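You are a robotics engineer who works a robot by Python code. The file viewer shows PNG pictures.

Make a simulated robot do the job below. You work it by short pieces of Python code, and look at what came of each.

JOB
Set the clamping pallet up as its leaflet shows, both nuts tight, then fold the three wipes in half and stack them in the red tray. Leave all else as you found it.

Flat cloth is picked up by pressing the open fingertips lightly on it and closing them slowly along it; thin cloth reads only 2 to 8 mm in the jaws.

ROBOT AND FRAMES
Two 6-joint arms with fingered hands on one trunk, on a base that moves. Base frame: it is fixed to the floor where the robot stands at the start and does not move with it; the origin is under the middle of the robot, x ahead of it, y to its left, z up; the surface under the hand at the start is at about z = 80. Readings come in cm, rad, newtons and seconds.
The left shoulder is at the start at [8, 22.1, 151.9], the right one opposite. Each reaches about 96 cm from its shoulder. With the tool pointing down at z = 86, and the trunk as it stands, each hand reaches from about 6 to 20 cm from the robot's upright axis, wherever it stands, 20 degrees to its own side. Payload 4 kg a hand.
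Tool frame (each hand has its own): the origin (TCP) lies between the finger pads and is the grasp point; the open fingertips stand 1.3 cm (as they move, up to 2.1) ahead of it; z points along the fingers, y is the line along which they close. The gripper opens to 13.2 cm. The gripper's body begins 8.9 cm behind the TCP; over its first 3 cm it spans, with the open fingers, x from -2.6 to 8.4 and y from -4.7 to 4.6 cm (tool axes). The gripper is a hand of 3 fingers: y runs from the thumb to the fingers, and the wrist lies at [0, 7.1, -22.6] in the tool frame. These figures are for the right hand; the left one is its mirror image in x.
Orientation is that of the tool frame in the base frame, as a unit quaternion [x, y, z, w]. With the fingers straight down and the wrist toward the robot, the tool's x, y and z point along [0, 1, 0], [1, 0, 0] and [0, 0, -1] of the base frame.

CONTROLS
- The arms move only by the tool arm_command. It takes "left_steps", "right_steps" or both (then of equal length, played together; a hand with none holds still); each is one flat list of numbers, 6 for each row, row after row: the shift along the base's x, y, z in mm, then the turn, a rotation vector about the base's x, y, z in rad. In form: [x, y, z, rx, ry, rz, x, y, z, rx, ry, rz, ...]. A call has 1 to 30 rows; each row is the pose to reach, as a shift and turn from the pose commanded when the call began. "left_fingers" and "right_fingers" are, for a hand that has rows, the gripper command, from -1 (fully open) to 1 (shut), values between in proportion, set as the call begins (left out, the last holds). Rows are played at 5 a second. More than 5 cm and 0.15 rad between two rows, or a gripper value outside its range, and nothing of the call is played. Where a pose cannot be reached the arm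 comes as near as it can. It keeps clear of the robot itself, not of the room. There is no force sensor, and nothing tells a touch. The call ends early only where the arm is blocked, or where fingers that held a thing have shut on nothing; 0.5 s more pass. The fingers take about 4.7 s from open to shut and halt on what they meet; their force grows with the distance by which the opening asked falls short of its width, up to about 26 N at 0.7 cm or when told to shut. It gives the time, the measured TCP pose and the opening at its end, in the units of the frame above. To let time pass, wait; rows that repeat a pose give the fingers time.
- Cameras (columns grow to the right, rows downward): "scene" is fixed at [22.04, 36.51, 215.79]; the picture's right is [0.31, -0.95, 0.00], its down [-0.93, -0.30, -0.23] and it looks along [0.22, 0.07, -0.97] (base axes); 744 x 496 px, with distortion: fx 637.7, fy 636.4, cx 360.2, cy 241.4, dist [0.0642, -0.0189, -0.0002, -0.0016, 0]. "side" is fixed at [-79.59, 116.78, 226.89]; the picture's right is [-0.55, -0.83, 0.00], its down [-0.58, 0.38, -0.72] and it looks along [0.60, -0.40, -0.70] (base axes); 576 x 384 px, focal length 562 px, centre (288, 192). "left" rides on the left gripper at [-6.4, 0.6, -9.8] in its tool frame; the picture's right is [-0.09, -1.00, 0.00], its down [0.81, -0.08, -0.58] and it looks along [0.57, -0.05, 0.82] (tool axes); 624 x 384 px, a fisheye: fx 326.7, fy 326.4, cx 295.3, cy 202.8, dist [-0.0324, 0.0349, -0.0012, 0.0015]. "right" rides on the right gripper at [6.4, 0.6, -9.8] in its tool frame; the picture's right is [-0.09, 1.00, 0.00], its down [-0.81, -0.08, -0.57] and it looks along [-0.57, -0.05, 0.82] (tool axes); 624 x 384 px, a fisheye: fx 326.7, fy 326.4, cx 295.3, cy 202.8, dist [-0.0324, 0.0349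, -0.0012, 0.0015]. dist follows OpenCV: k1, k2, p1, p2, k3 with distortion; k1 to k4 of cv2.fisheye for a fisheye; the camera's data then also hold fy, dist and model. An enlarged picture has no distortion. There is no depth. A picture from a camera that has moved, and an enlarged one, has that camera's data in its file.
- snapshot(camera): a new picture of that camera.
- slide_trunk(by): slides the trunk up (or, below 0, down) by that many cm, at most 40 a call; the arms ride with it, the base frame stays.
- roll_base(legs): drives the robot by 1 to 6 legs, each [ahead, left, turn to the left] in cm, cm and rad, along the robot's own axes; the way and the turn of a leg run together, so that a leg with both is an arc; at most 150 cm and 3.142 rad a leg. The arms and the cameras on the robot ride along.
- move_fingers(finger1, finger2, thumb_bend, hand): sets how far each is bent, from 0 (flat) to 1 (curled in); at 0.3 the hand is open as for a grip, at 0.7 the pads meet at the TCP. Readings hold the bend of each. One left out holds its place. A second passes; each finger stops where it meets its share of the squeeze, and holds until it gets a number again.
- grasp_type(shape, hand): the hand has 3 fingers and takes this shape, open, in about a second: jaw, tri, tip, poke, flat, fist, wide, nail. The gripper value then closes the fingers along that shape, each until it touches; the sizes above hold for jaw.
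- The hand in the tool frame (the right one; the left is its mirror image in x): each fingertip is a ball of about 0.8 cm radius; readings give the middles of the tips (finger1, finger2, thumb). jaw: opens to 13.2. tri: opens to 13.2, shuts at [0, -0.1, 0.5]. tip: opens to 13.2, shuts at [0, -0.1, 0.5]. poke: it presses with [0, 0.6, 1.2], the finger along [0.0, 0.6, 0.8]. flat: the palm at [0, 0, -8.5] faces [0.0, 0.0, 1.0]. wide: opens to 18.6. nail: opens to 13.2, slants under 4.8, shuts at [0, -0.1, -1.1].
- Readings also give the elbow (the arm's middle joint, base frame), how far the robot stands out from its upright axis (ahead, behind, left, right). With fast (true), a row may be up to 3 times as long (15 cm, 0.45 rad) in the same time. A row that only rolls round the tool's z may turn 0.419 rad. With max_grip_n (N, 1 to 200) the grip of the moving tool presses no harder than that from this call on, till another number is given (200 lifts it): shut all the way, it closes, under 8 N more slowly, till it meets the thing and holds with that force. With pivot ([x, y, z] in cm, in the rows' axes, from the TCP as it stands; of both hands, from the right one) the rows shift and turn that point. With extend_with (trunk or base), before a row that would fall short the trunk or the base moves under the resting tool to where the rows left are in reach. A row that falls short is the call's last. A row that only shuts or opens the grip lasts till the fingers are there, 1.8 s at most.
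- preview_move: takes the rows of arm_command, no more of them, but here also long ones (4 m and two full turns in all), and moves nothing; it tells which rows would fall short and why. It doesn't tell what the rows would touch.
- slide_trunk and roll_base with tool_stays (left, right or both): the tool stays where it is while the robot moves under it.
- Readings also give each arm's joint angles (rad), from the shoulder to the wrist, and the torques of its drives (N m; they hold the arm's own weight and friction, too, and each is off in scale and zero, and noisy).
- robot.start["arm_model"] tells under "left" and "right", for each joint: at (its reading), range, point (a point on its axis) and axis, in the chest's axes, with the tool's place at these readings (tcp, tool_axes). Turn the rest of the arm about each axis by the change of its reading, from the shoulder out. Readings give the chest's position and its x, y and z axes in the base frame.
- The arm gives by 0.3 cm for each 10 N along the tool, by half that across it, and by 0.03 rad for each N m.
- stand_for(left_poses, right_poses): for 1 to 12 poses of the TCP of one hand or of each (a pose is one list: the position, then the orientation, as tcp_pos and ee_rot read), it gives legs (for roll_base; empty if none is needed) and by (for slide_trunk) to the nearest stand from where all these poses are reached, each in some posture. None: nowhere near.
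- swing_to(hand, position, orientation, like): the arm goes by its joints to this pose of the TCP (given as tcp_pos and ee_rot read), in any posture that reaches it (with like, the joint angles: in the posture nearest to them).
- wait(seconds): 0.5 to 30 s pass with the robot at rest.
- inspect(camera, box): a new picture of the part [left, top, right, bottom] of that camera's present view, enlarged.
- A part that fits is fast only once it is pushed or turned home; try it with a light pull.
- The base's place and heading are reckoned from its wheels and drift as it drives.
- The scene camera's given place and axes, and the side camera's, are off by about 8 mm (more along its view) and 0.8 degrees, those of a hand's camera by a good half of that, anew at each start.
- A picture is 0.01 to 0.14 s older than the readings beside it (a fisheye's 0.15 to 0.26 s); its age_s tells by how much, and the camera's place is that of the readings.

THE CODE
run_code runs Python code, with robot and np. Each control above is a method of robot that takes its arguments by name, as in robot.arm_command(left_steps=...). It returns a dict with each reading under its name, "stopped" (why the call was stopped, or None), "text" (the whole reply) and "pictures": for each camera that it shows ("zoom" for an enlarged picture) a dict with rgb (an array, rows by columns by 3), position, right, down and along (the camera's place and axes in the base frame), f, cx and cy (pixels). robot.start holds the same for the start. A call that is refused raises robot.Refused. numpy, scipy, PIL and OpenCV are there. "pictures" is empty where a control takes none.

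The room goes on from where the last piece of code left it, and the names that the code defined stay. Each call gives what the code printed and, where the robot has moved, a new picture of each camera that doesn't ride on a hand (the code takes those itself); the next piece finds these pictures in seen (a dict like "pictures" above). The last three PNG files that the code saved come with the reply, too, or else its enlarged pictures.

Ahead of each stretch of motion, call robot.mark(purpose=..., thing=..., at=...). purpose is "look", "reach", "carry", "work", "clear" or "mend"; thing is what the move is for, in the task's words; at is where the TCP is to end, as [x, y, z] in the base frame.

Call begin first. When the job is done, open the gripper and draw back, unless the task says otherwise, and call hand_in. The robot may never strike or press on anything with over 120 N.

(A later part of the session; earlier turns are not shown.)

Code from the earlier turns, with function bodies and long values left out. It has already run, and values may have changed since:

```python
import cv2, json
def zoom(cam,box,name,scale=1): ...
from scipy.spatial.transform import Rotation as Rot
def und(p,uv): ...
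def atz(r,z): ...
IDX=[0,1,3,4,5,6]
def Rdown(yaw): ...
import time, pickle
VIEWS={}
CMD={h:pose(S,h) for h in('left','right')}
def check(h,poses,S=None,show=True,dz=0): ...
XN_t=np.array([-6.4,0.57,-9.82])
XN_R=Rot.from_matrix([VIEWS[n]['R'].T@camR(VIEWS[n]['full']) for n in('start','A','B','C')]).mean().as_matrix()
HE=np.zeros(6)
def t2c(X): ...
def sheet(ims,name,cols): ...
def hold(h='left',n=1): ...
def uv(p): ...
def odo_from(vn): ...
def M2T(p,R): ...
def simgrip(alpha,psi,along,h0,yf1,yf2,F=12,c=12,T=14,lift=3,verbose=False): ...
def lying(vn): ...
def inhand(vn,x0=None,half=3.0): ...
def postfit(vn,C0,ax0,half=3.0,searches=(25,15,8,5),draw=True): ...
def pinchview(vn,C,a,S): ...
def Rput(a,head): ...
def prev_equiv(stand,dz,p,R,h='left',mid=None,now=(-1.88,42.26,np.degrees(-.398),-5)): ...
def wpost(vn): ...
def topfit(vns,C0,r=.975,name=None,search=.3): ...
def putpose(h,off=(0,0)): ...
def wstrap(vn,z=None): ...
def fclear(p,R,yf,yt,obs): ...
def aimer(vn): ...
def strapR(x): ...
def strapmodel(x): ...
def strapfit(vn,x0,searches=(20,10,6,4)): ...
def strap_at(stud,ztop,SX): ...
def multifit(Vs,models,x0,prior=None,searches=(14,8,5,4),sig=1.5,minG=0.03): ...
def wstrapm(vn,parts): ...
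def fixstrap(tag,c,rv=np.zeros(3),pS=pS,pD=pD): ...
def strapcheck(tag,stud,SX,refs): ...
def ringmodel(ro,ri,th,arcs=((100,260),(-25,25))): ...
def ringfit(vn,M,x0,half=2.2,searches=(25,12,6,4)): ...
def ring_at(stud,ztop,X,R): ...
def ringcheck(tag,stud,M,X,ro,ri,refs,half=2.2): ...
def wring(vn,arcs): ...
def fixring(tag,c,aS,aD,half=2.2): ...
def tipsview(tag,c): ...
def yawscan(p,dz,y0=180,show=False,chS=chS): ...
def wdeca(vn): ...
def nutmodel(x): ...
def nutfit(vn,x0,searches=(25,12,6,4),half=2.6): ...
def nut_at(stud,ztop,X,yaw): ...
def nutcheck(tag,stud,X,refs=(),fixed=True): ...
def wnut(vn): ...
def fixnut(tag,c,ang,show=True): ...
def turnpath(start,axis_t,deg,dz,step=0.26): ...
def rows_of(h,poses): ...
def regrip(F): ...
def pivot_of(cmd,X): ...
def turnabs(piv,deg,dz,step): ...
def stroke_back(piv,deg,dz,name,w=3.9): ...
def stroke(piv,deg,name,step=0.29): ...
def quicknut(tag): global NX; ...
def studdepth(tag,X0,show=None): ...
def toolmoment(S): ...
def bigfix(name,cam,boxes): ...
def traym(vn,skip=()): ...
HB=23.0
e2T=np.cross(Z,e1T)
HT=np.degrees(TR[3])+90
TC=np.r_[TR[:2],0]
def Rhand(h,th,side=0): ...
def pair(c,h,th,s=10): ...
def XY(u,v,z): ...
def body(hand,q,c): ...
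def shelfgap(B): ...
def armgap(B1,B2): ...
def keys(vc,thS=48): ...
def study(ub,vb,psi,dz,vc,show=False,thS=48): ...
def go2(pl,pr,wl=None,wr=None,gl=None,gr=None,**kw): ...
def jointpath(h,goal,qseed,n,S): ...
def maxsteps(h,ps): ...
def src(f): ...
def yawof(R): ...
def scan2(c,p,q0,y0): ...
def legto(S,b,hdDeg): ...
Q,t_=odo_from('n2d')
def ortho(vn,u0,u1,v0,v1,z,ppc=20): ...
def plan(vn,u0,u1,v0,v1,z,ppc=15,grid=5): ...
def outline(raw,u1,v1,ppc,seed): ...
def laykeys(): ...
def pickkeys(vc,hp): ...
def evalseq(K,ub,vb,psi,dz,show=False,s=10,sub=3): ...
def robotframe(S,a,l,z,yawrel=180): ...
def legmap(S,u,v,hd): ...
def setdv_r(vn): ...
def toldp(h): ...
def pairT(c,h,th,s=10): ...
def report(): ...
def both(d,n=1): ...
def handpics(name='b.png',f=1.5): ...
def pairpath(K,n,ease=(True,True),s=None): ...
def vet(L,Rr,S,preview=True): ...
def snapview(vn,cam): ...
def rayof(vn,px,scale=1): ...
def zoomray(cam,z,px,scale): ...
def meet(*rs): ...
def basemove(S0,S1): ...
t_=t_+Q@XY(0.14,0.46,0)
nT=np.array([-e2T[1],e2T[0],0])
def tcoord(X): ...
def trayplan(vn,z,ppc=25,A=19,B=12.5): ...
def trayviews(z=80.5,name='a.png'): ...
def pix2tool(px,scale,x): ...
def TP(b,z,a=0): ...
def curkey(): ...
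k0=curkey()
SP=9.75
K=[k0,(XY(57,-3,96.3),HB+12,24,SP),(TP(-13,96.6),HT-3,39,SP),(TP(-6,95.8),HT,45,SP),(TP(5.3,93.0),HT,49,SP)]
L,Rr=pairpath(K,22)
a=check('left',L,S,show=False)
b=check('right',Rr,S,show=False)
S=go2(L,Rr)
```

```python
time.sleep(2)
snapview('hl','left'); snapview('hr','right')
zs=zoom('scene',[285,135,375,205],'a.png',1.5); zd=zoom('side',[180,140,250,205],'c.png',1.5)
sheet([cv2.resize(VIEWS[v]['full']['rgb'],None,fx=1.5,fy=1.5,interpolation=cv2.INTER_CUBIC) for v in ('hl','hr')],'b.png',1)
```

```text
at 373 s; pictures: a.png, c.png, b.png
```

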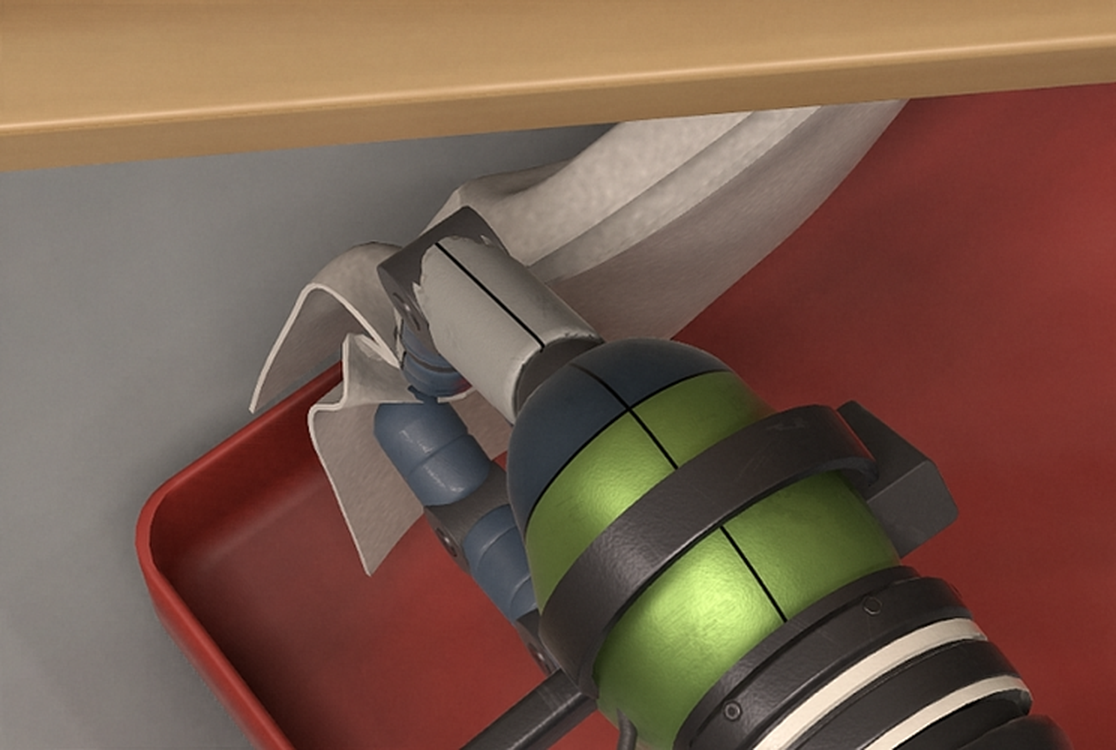

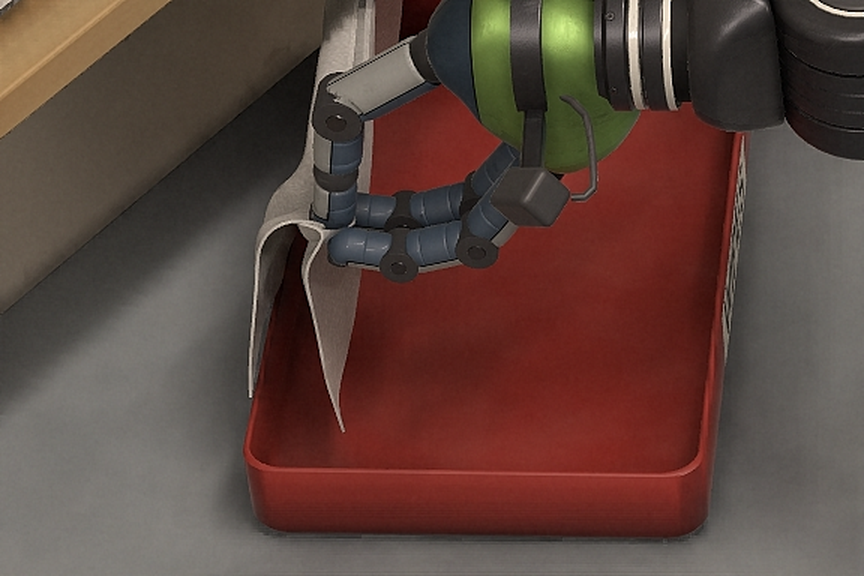

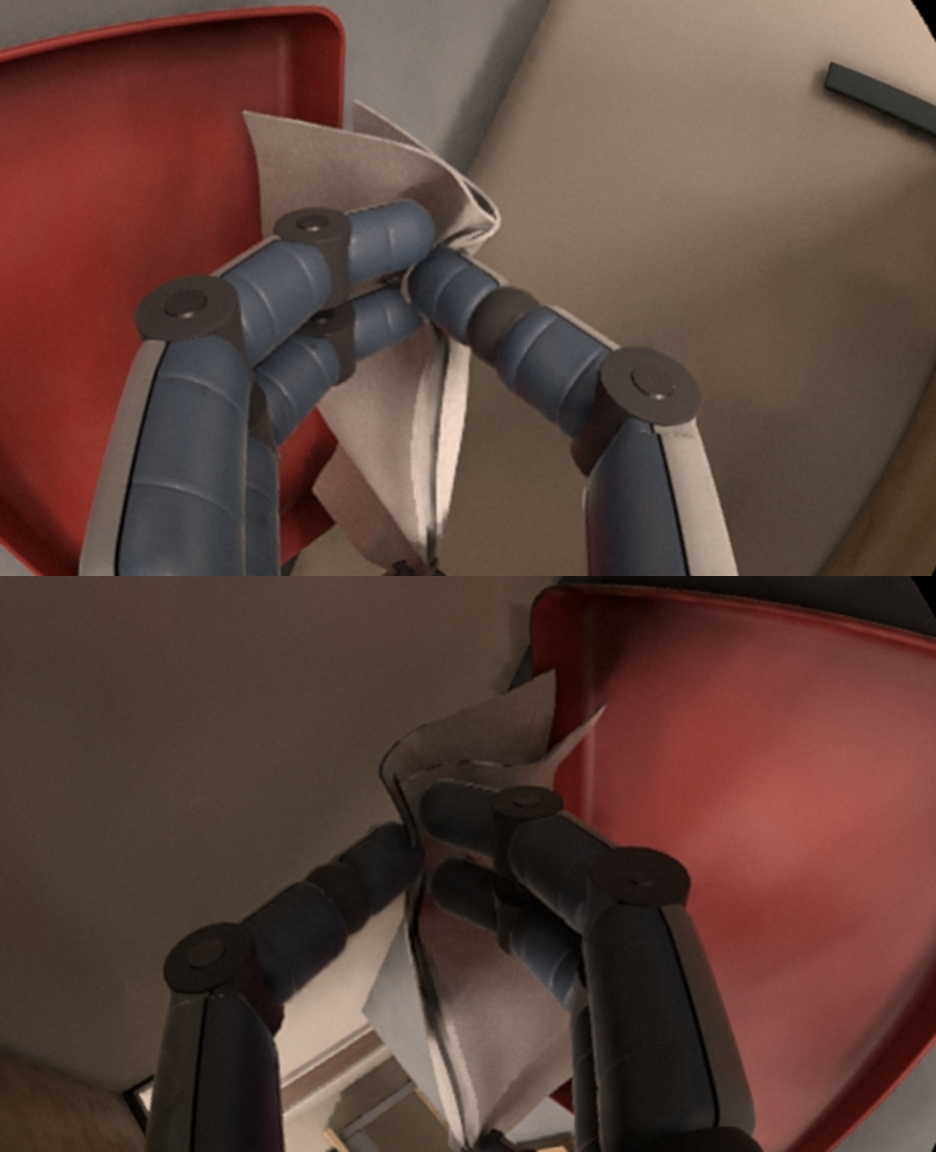

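```python
for nme,a,b,c_ in (('near-left',(243,111),(370,575),(343,432)),('far-left',(355,100),(252,413),(251,398))):
    X,e=meet(rayof('hl',a,1.5),zoomray('scene',zs,b,1.5),zoomray('side',zd,c_,1.5)); print(nme,tcoord(X),e)
X,e=meet(rayof('hl',(313,488),1.5),rayof('hr',(607,703-576),1.5)); print('near-right',tcoord(X),e)
o,d=rayof('hr',(555,671-576),1.5); print('far-right',[tcoord(atz((o,d),zz)) for zz in (82.5,83.5,84.5)])
o,d=zoomray('scene',zs,(800,232),1.5); print('near edge mid',[tcoord(atz((o,d),zz)) for zz in (81,82,83)])
```

```text
near-left [12.13  5.89 82.57] [0.03, 0.04, 0.02]
far-left [12.31  9.48 84.68] [0.05, 0.03, 0.03]
near-right [-11.34   6.74  83.09] [0.16, 0.16]
far-right [array([-12.09,   9.81,  82.5 ]), array([-12.33,   9.07,  83.5 ]), array([-12.57,   8.33,  84.5 ])]
near edge mid [array([ 0.19,  7.1 , 81.  ]), array([ 0.42,  6.78, 82.  ]), array([ 0.64,  6.46, 83.  ])]
at 373 s; pictures: none, as the robot has not moved
```

```python
K=[curkey()]+[(TP(b,z),HT,th,SP) for b,z,th in ((4.8,92.0,45),(4.4,91.0,42),(3.1,89.6,38),(0.9,87.6,31),(-1.5,85.5,23),(-3.3,83.8,15),(-4.2,83.1,12))]
L,Rr=pairpath(K,14)
assert vet(L,Rr,S)
robot.mark(purpose='carry',thing='folded white wipe: lay it in the red tray',at=[float(x) for x in L[-1][0]])
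S=go2(L,Rr); report()
handpics(); zoom('scene',[270,120,500,290],'a.png',1.5); zoom('side',[160,110,300,220],'c.png',1.8)
```

```text
steps (np.float64(1.42), 0.053) (np.float64(1.42), 0.053) margins 0.86 0.44 err 0.00 shelf 3.7 arms 7.7 min|q5| 0.35
every row is in reach
t 377.6 left stop None pos [56.88 51.35 82.98] dp [-0.033  0.131 -0.11 ] dR [ 0.001  0.    -0.008] w 0.0 chestz 138.0
   q [-0.295, 0.276, 0.0, 1.428, -0.731, -1.138, -2.145] tq [1.48, 20.6, -1.27, 7.6, -0.54, 0.03, -0.1] tips [[-1.17, 0.99, 0.37], [1.15, 1.12, 0.48], [0.03, -0.06, 0.21]]
t 377.6 right stop None pos [72.99 40.3  83.05] dp [-0.028  0.075 -0.04 ] dR [-0.006 -0.    -0.001] w 0.0 chestz 138.0
   q [-0.239, 0.62, 0.0, 0.894, 0.433, -0.686, 2.573] tq [0.96, 19.53, -0.39, 6.93, 0.02, 0.93, -0.29] tips [[1.23, 0.48, 0.57], [-1.18, 0.51, 0.64], [0.02, -1.08, 0.43]]
   left map [72.5 23.  83. ] z 82.96 cam-dp [-0.112  0.039 -0.132] tq [1.48, 20.6, -1.27, 7.6, -0.54, 0.03, -0.1] w 0.0 [[-1.17, 0.99, 0.37], [1.15, 1.12, 0.48], [0.03, -0.06, 0.21]]
   right map [82.9  6.5 83. ] z 82.99 cam-dp [ 0.005  0.086 -0.098] tq [0.96, 19.53, -0.39, 6.93, 0.02, 0.93, -0.29] w 0.0 [[1.23, 0.48, 0.57], [-1.18, 0.51, 0.64], [0.02, -1.08, 0.43]]
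at 378 s; pictures: scene, side, b.png, a.png, c.png
```

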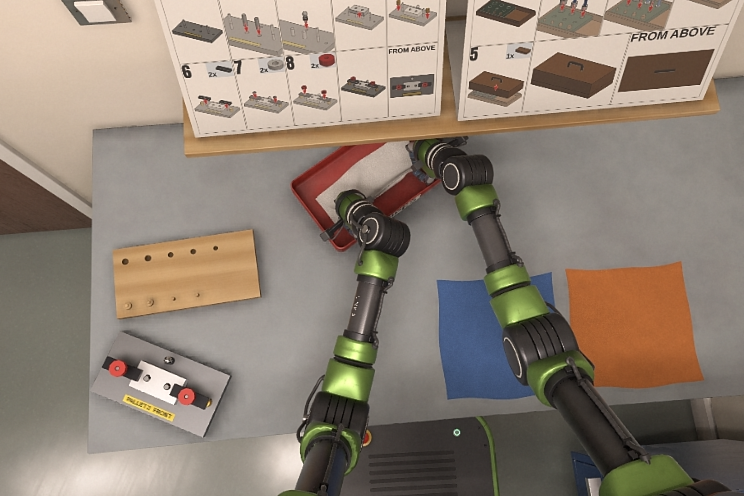

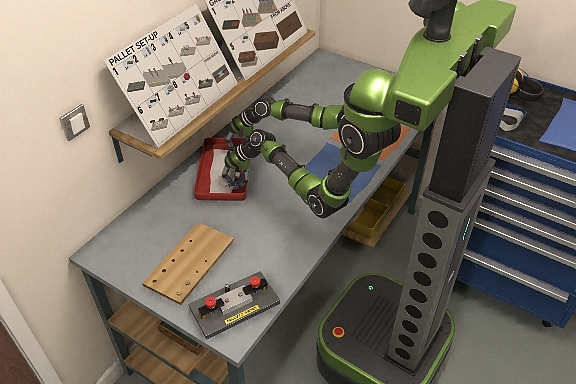

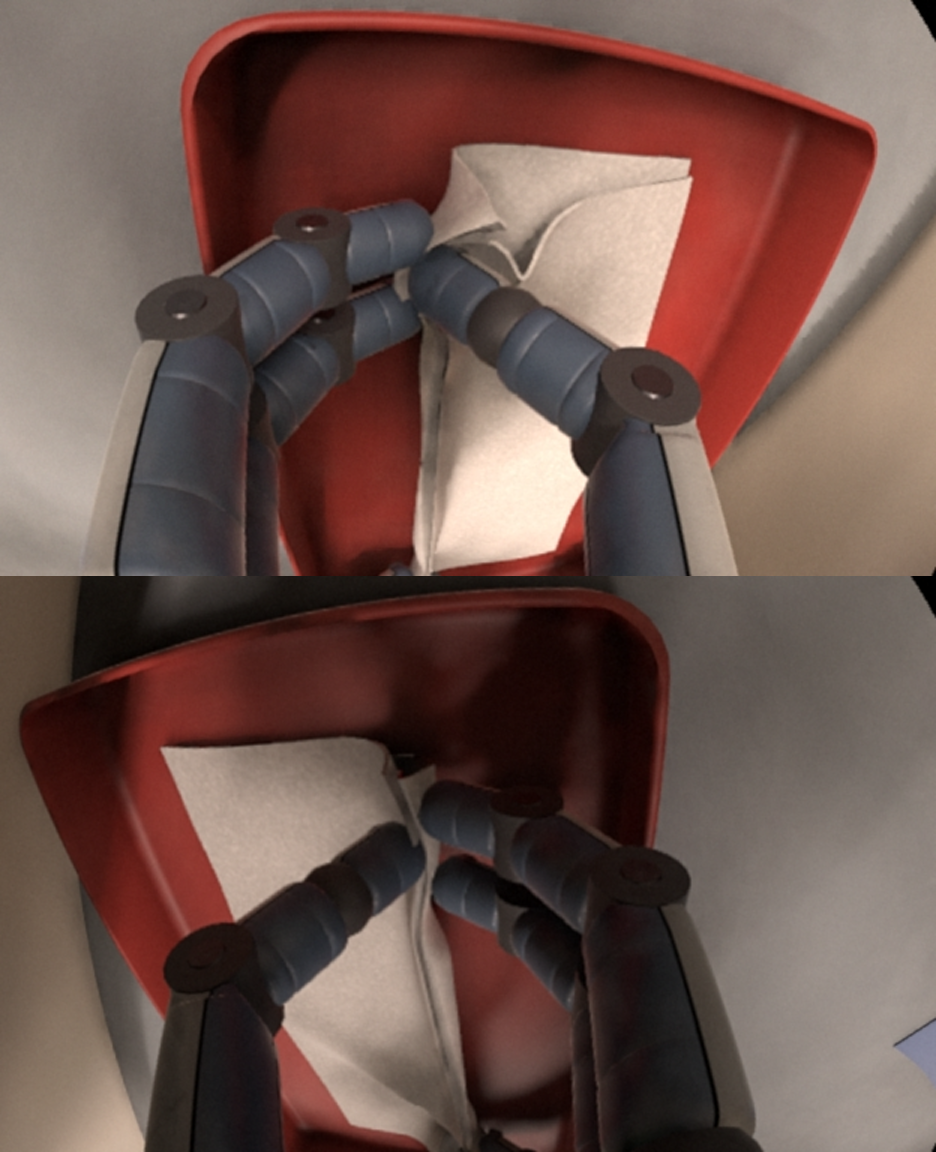

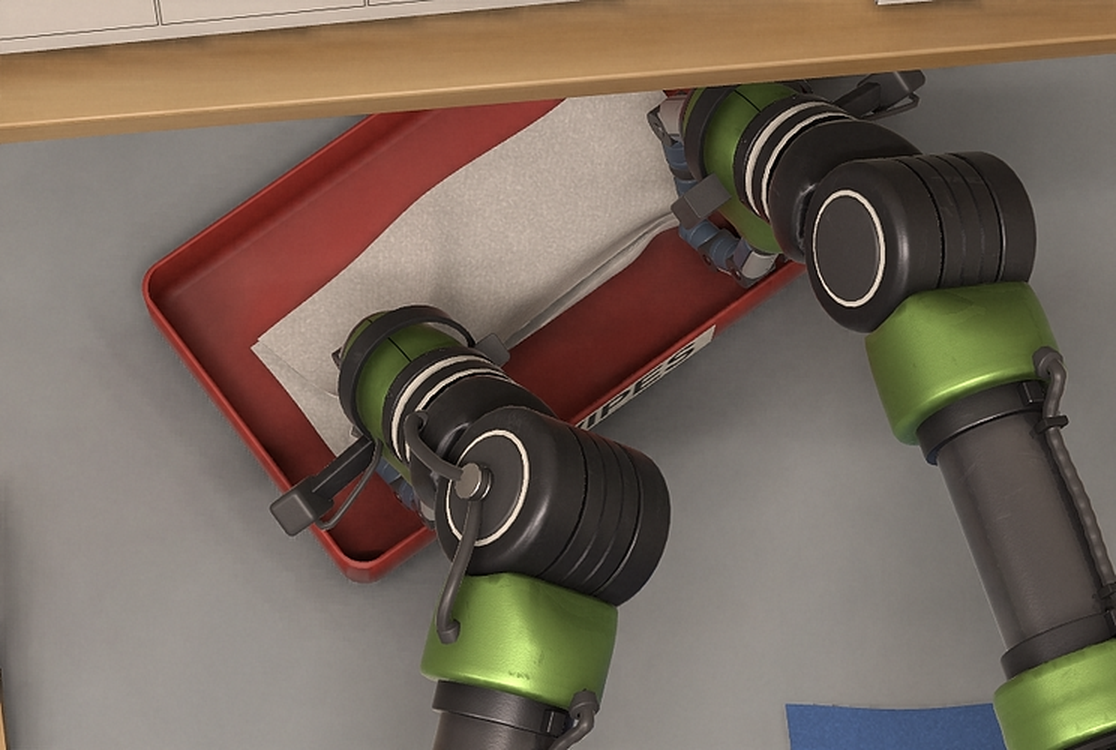

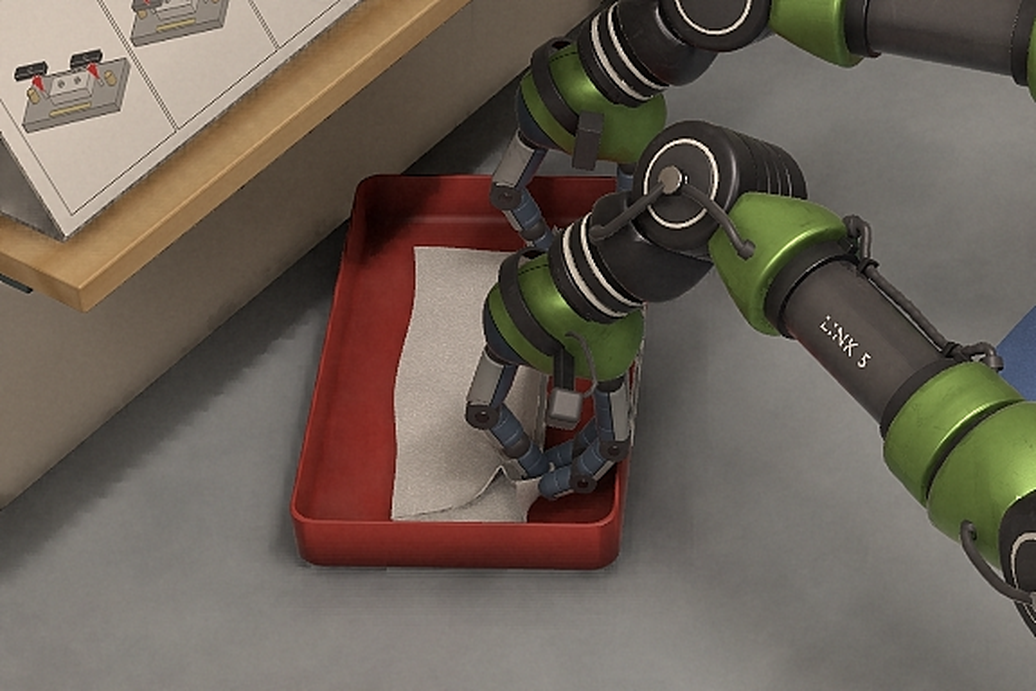

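```python
trayviews(80.6,'a.png'); zoom('left',[230,80,470,260],'b.png',1.8); zoom('side',[205,165,255,200],'c.png',1.8)
```

```text
at 378 s; pictures: a.png, b.png, c.png
```

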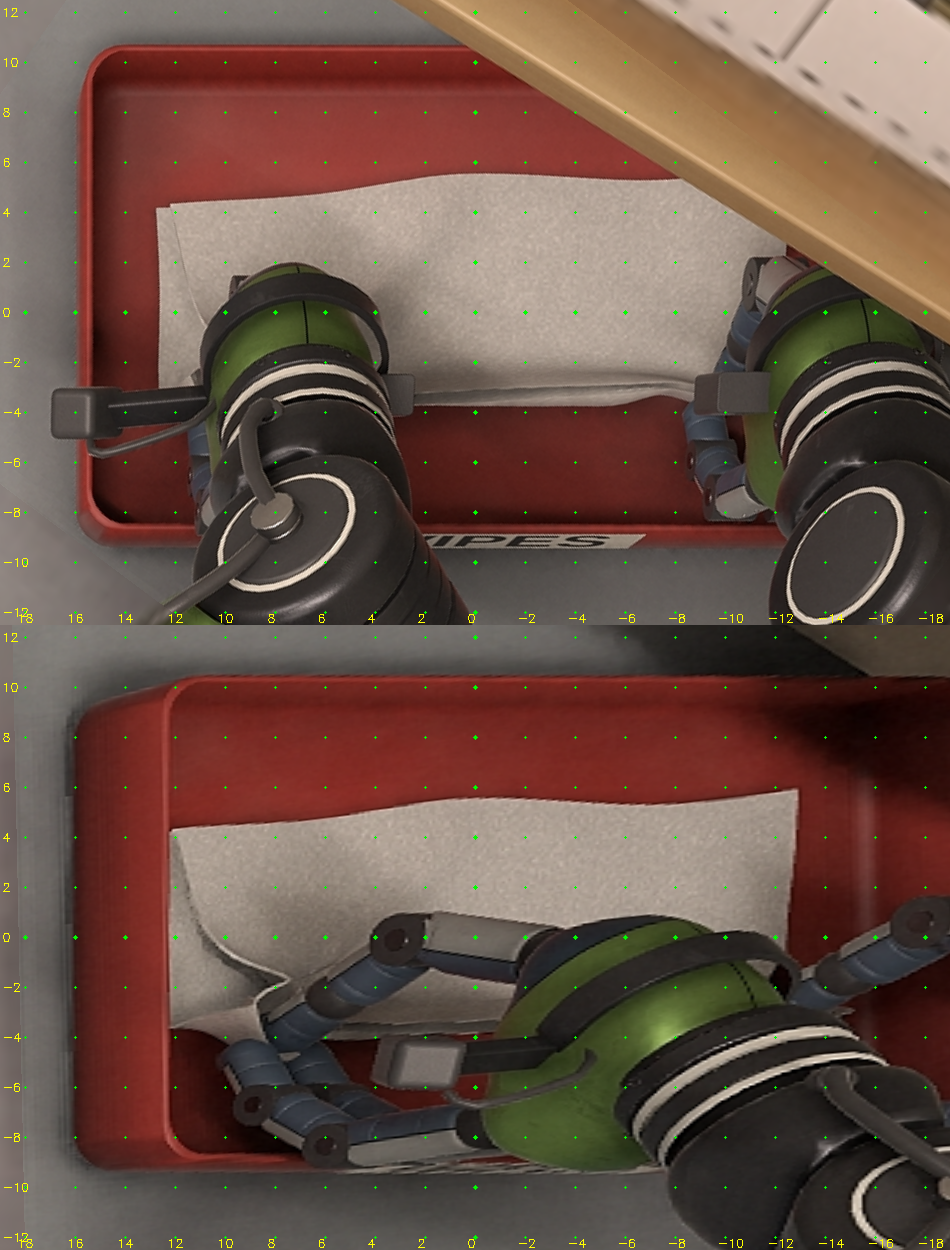

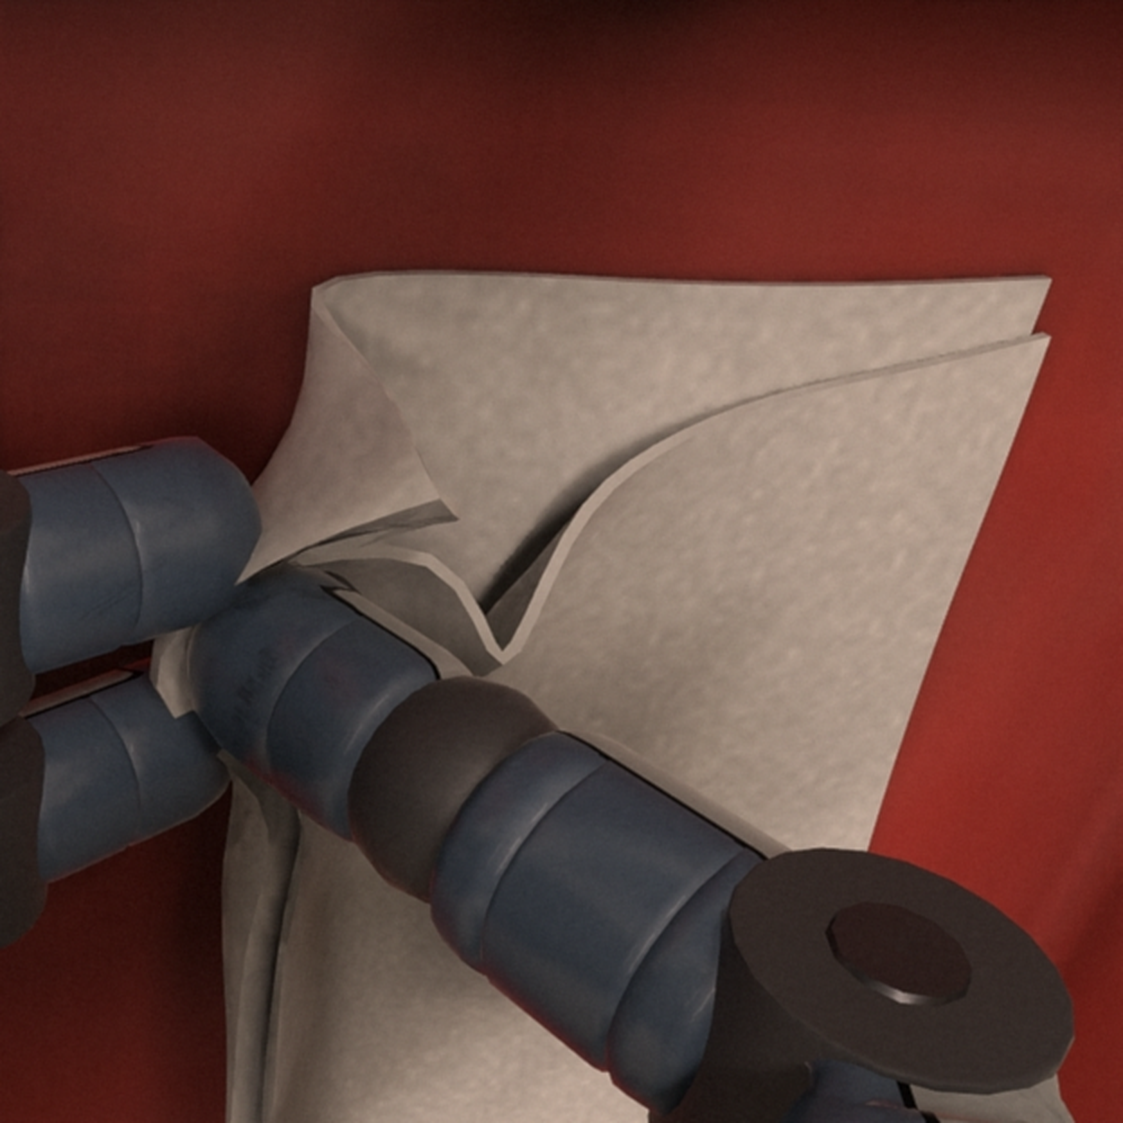

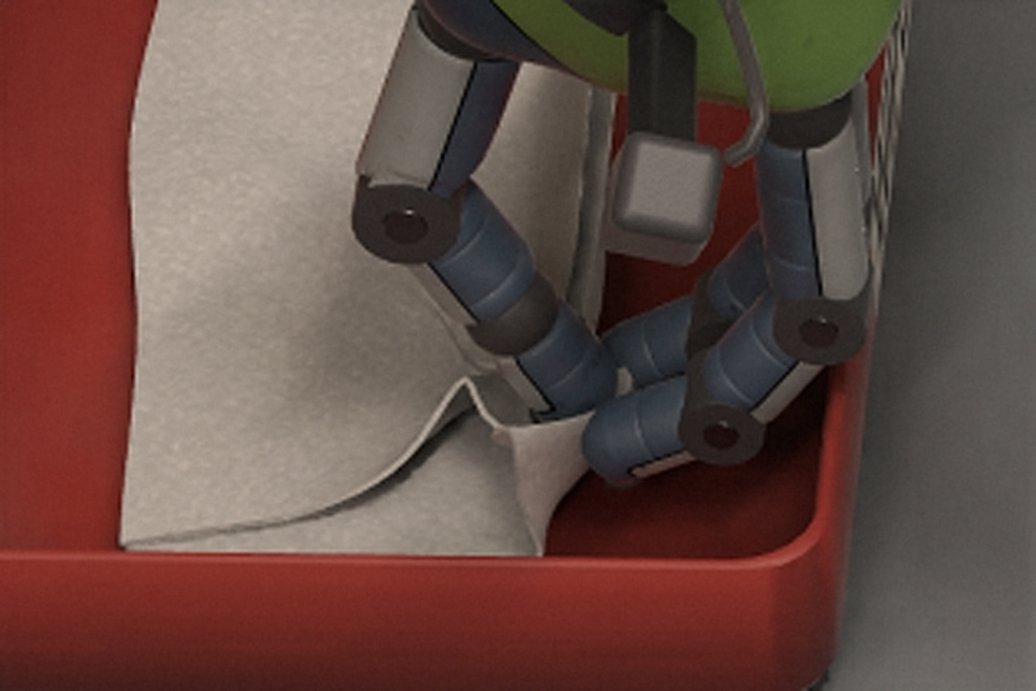

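```python
K=[curkey(),(TP(-4.3,85.0),HT,16,SP),(TP(-5.5,87.5),HT,25,SP)]
L,Rr=pairpath(K,4); L=hold('left',3)+L; Rr=hold('right',3)+Rr
assert vet(L,Rr,S)
robot.mark(purpose='clear',thing='white wipe in the red tray',at=[float(x) for x in L[-1][0]])
S=go2(L,Rr,wl=3.0,wr=3.0); report()
handpics(); trayviews(80.6,'a.png'); zoom('side',[180,130,270,205],'c.png',1.8)
```

```text
steps (np.float64(1.72), 0.077) (np.float64(1.72), 0.077) margins 0.86 0.44 err 0.00 shelf 3.5 arms 7.5 min|q5| 0.65
every row is in reach
t 380.2 left stop None pos [56.15 50.26 87.45] dp [-0.03   0.114 -0.04 ] dR [-0.002 -0.002 -0.007] w 2.97 chestz 138.0
   q [-0.391, 0.185, 0.0, 1.59, -0.967, -1.141, -2.042] tq [0.43, 18.38, -1.4, 8.44, -0.56, 0.28, 0.01] tips [[-1.19, 2.25, 0.45], [1.15, 2.23, 0.49], [-0.05, -2.37, 0.42]]
t 380.2 right stop None pos [72.28 39.19 87.47] dp [-0.005  0.039 -0.02 ] dR [-0.003  0.003 -0.002] w 3.17 chestz 138.0
   q [-0.201, 0.431, 0.0, 1.239, 0.592, -0.656, 2.48] tq [1.17, 16.62, 0.43, 7.64, 0.38, 0.59, -0.1] tips [[1.25, 2.35, 0.5], [-1.2, 2.33, 0.49], [0.04, -2.45, 0.34]]
   left map [71.4 22.3 87.4] z 87.42 cam-dp [-0.1    0.017 -0.069] tq [0.43, 18.38, -1.4, 8.44, -0.56, 0.28, 0.01] w 2.97 [[-1.19, 2.25, 0.45], [1.15, 2.23, 0.49], [-0.05, -2.37, 0.42]]
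   right map [81.8  5.7 87.4] z 87.40 cam-dp [-0.004  0.047 -0.091] tq [1.17, 16.62, 0.43, 7.64, 0.38, 0.59, -0.1] w 3.17 [[1.25, 2.35, 0.5], [-1.2, 2.33, 0.49], [0.04, -2.45, 0.34]]
at 380 s; pictures: scene, side, b.png, a.png, c.png
```

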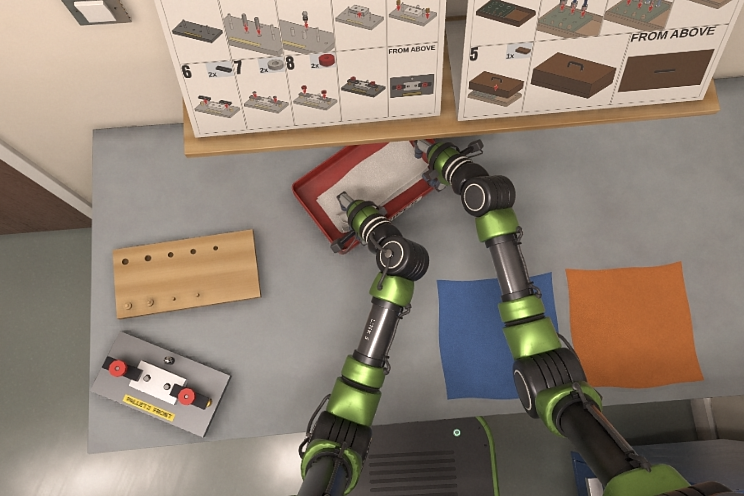

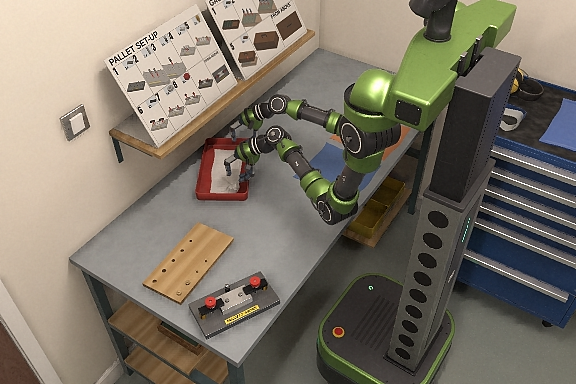

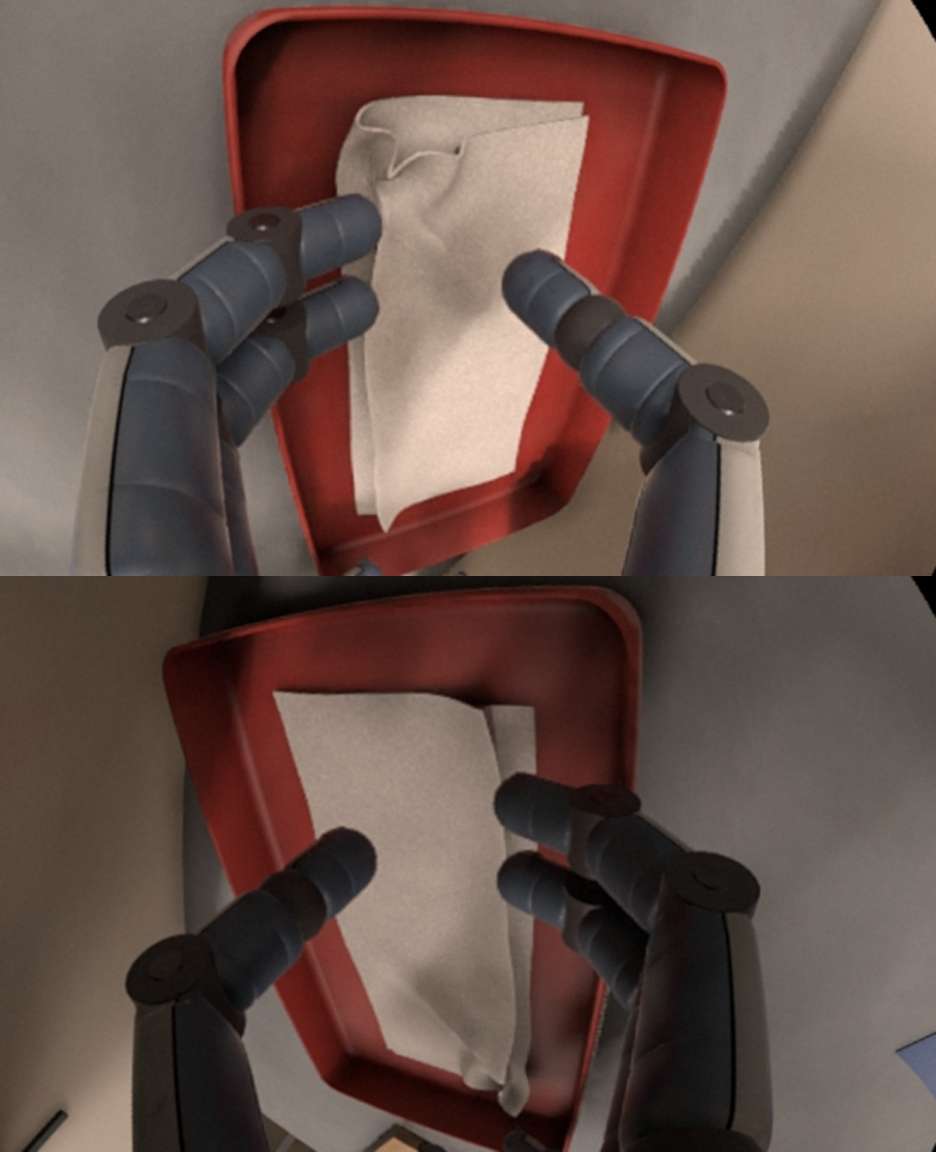

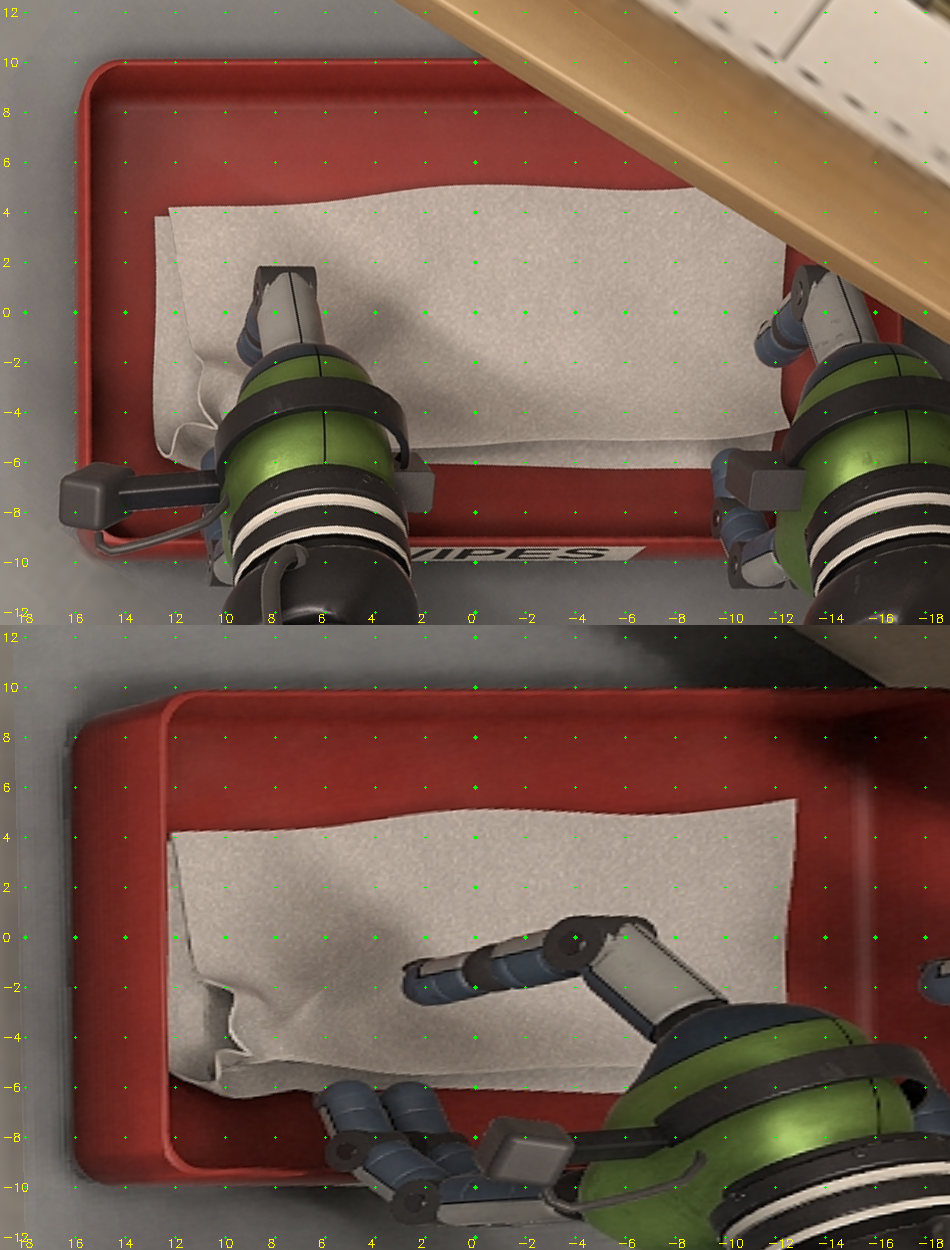

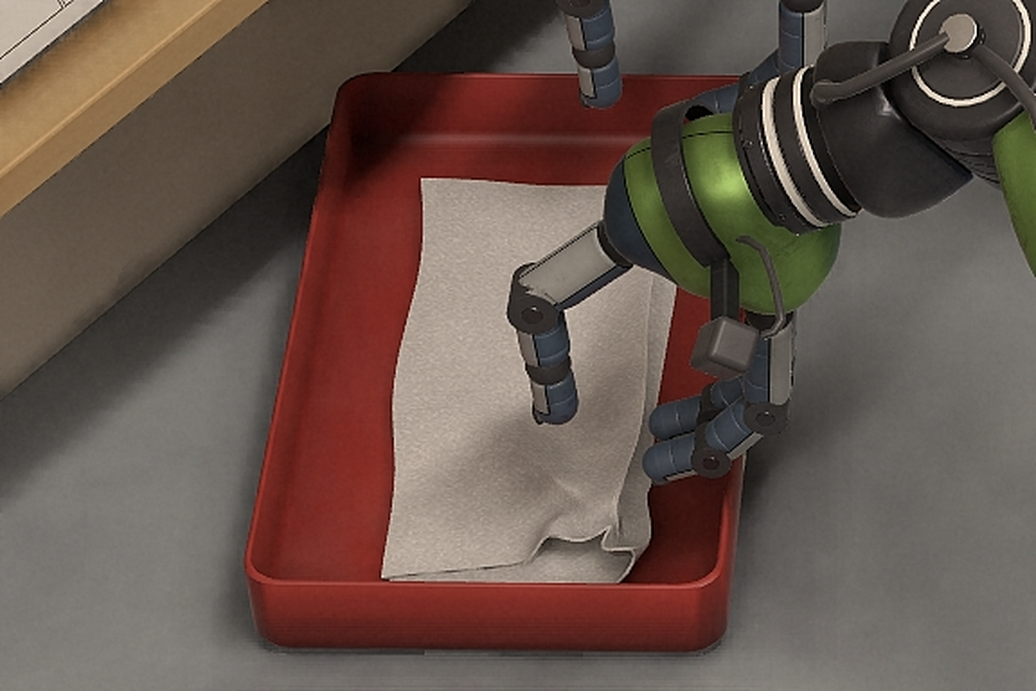

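```python
zl=zoom('left',[200,40,340,180],'a.png',1.6); zr=zoom('right',[270,50,410,190],'b.png',1.6); zr2=zoom('right',[270,260,400,384],'c.png',1.6)
```

```text
at 380 s; pictures: a.png, b.png, c.png
```

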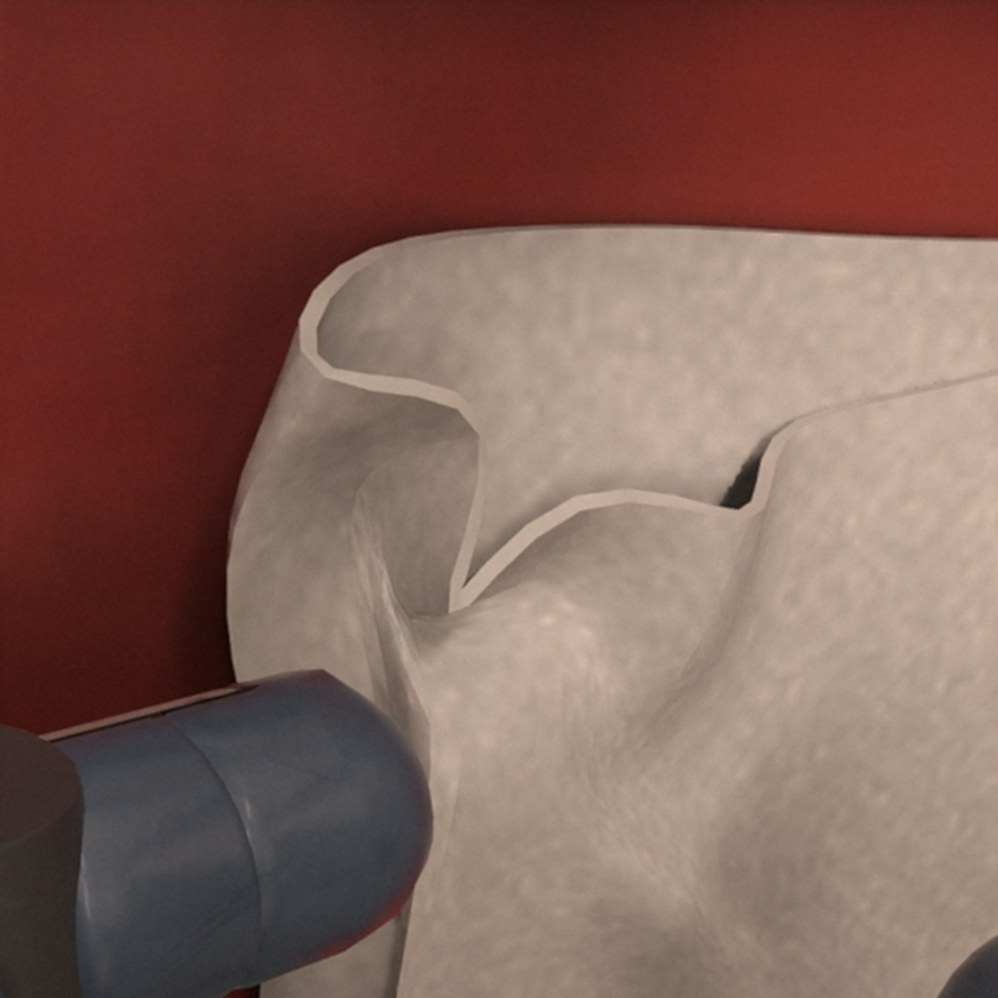

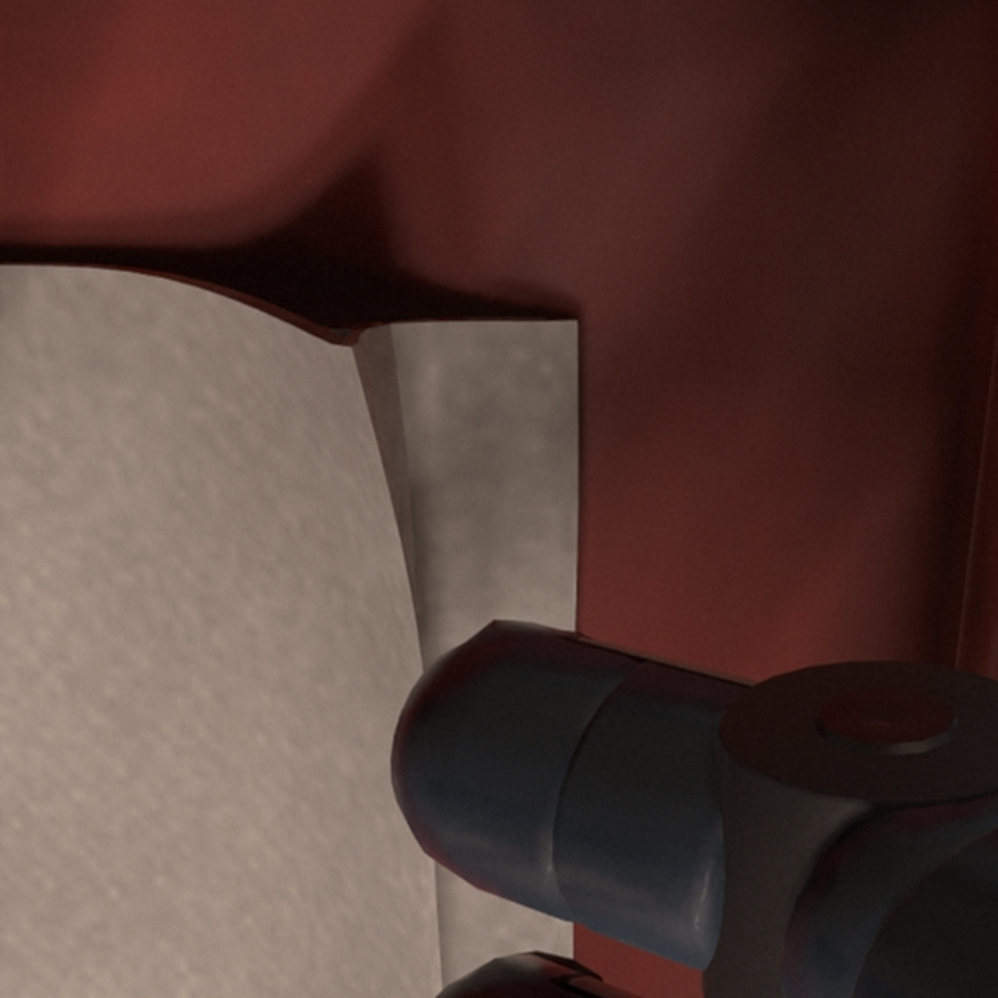

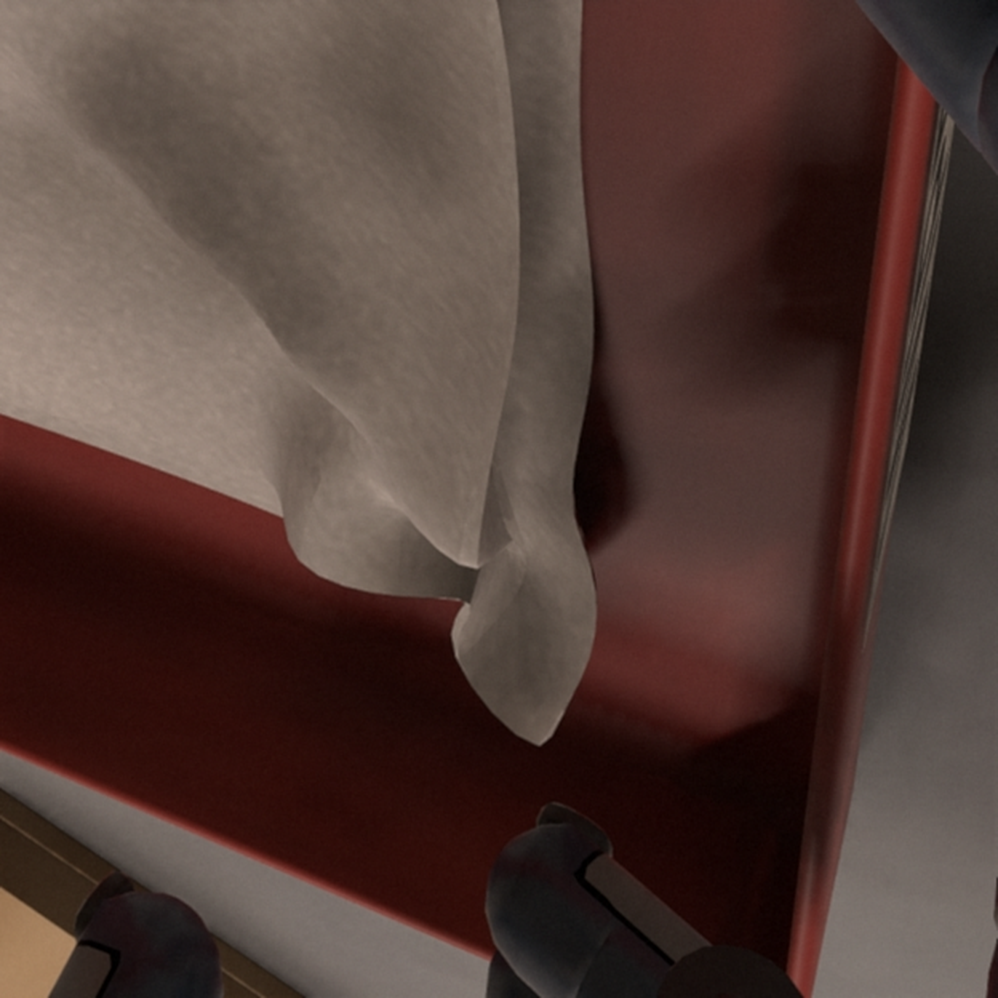

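```python
sheet([trayplan('Tsc',83.93),trayplan('Tsd',83.93)],'a.png',1)
def pickpair(vc,z,uL=44.85,uR=44.55,s=10):
    return M2T(XY(uL,vc+s,z),Rdown(HB+180)),M2T(XY(uR,vc-s,z),Rdown(HB+180))
def blend_end(L,Rr,end,m=5):
    out=[]
    for ps,e in zip((L,Rr),end):
        d=e[0]-ps[-1][0]; rv=Rot.from_matrix(e[1]@ps[-1][1].T).as_rotvec(); n=len(ps)
        out.append([(p+d*f,Rot.from_rotvec(rv*f).as_matrix()@R) for (p,R),f in zip(ps,np.clip((np.arange(n)+1-(n-m))/m,0,1))])
    return out
K=[curkey(),(TP(-14,89.5),HT-4,24,SP),(XY(55,-2,89),HB+9,10,9.9),(XY(46,-6.2,85.5),HB+1,1,10),(XY(44.7,-6.6,82.05),HB,0,10)]
L,Rr=pairpath(K,16); L,Rr=blend_end(L,Rr,pickpair(-6.6,82.05))
print(vet(L,Rr,S))
for l,r in zip(L,Rr): print(tcoord(Q.T@((l[0]+r[0])/2-t_)),uv(Q.T@(l[0]-t_)),uv(Q.T@(r[0]-t_)),round(np.degrees(np.arccos(np.clip(-l[1][2,2],-1,1))),1))
```

```text
steps (np.float64(2.83), 0.072) (np.float64(3.68), 0.072) margins 0.55 0.07 err 0.00 shelf 6.4 arms 7.5 min|q5| 0.67
every row is in reach
True
[ 0.03 -6.56 87.84] [70.7 21.8 87.8] [80.8  5.1 87.8] 25.0
[ 0.08 -8.83 88.55] [68.8 20.7 88.6] [78.7  3.9 88.6] 24.8
[  0.08 -11.81  89.29] [66.5 19.2 89.3] [76.   2.2 89.3] 24.4
[ -0.05 -14.72  89.5 ] [64.4 17.7 89.5] [73.3  0.4 89.5] 23.8
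[ -0.34 -17.58  89.48] [62.4 16.2 89.5] [70.7 -1.5 89.5] 22.7
[ -0.75 -20.4   89.44] [60.7 14.5 89.4] [68.1 -3.6 89.4] 20.8
[ -1.21 -23.2   89.38] [59.1 12.9 89.4] [65.5 -5.6 89.4] 18.5
[ -1.64 -25.97  89.29] [57.4 11.3 89.3] [62.8 -7.7 89.3] 16.0
[ -1.98 -28.72  89.18] [55.8  9.7 89.2] [60.1 -9.6 89.2] 13.3
[ -2.16 -31.45  89.05] [54.1  8.2 89. ] [ 57.4 -11.3  89. ] 10.8
[ -2.1  -34.31  88.77] [52.   6.9 88.8] [ 54.5 -12.8  88.8] 8.3
[ -1.79 -37.44  88.02] [49.7  5.6 88. ] [ 51.2 -14.3  88. ] 5.3
[ -1.37 -40.3   86.86] [47.4  4.5 86.9] [ 48.2 -15.5  86.9] 2.7
[ -0.98 -42.3   85.37] [45.8  3.8 85.4] [ 46.  -16.2  85.4] 0.9
[ -0.76 -43.21  83.26] [45.1  3.5 83.3] [ 44.9 -16.5  83.3] 0.2
[ -0.66 -43.51  82.05] [44.8  3.4 82. ] [ 44.5 -16.6  82. ] 0.0
at 380 s; pictures: scene, side, a.png
```

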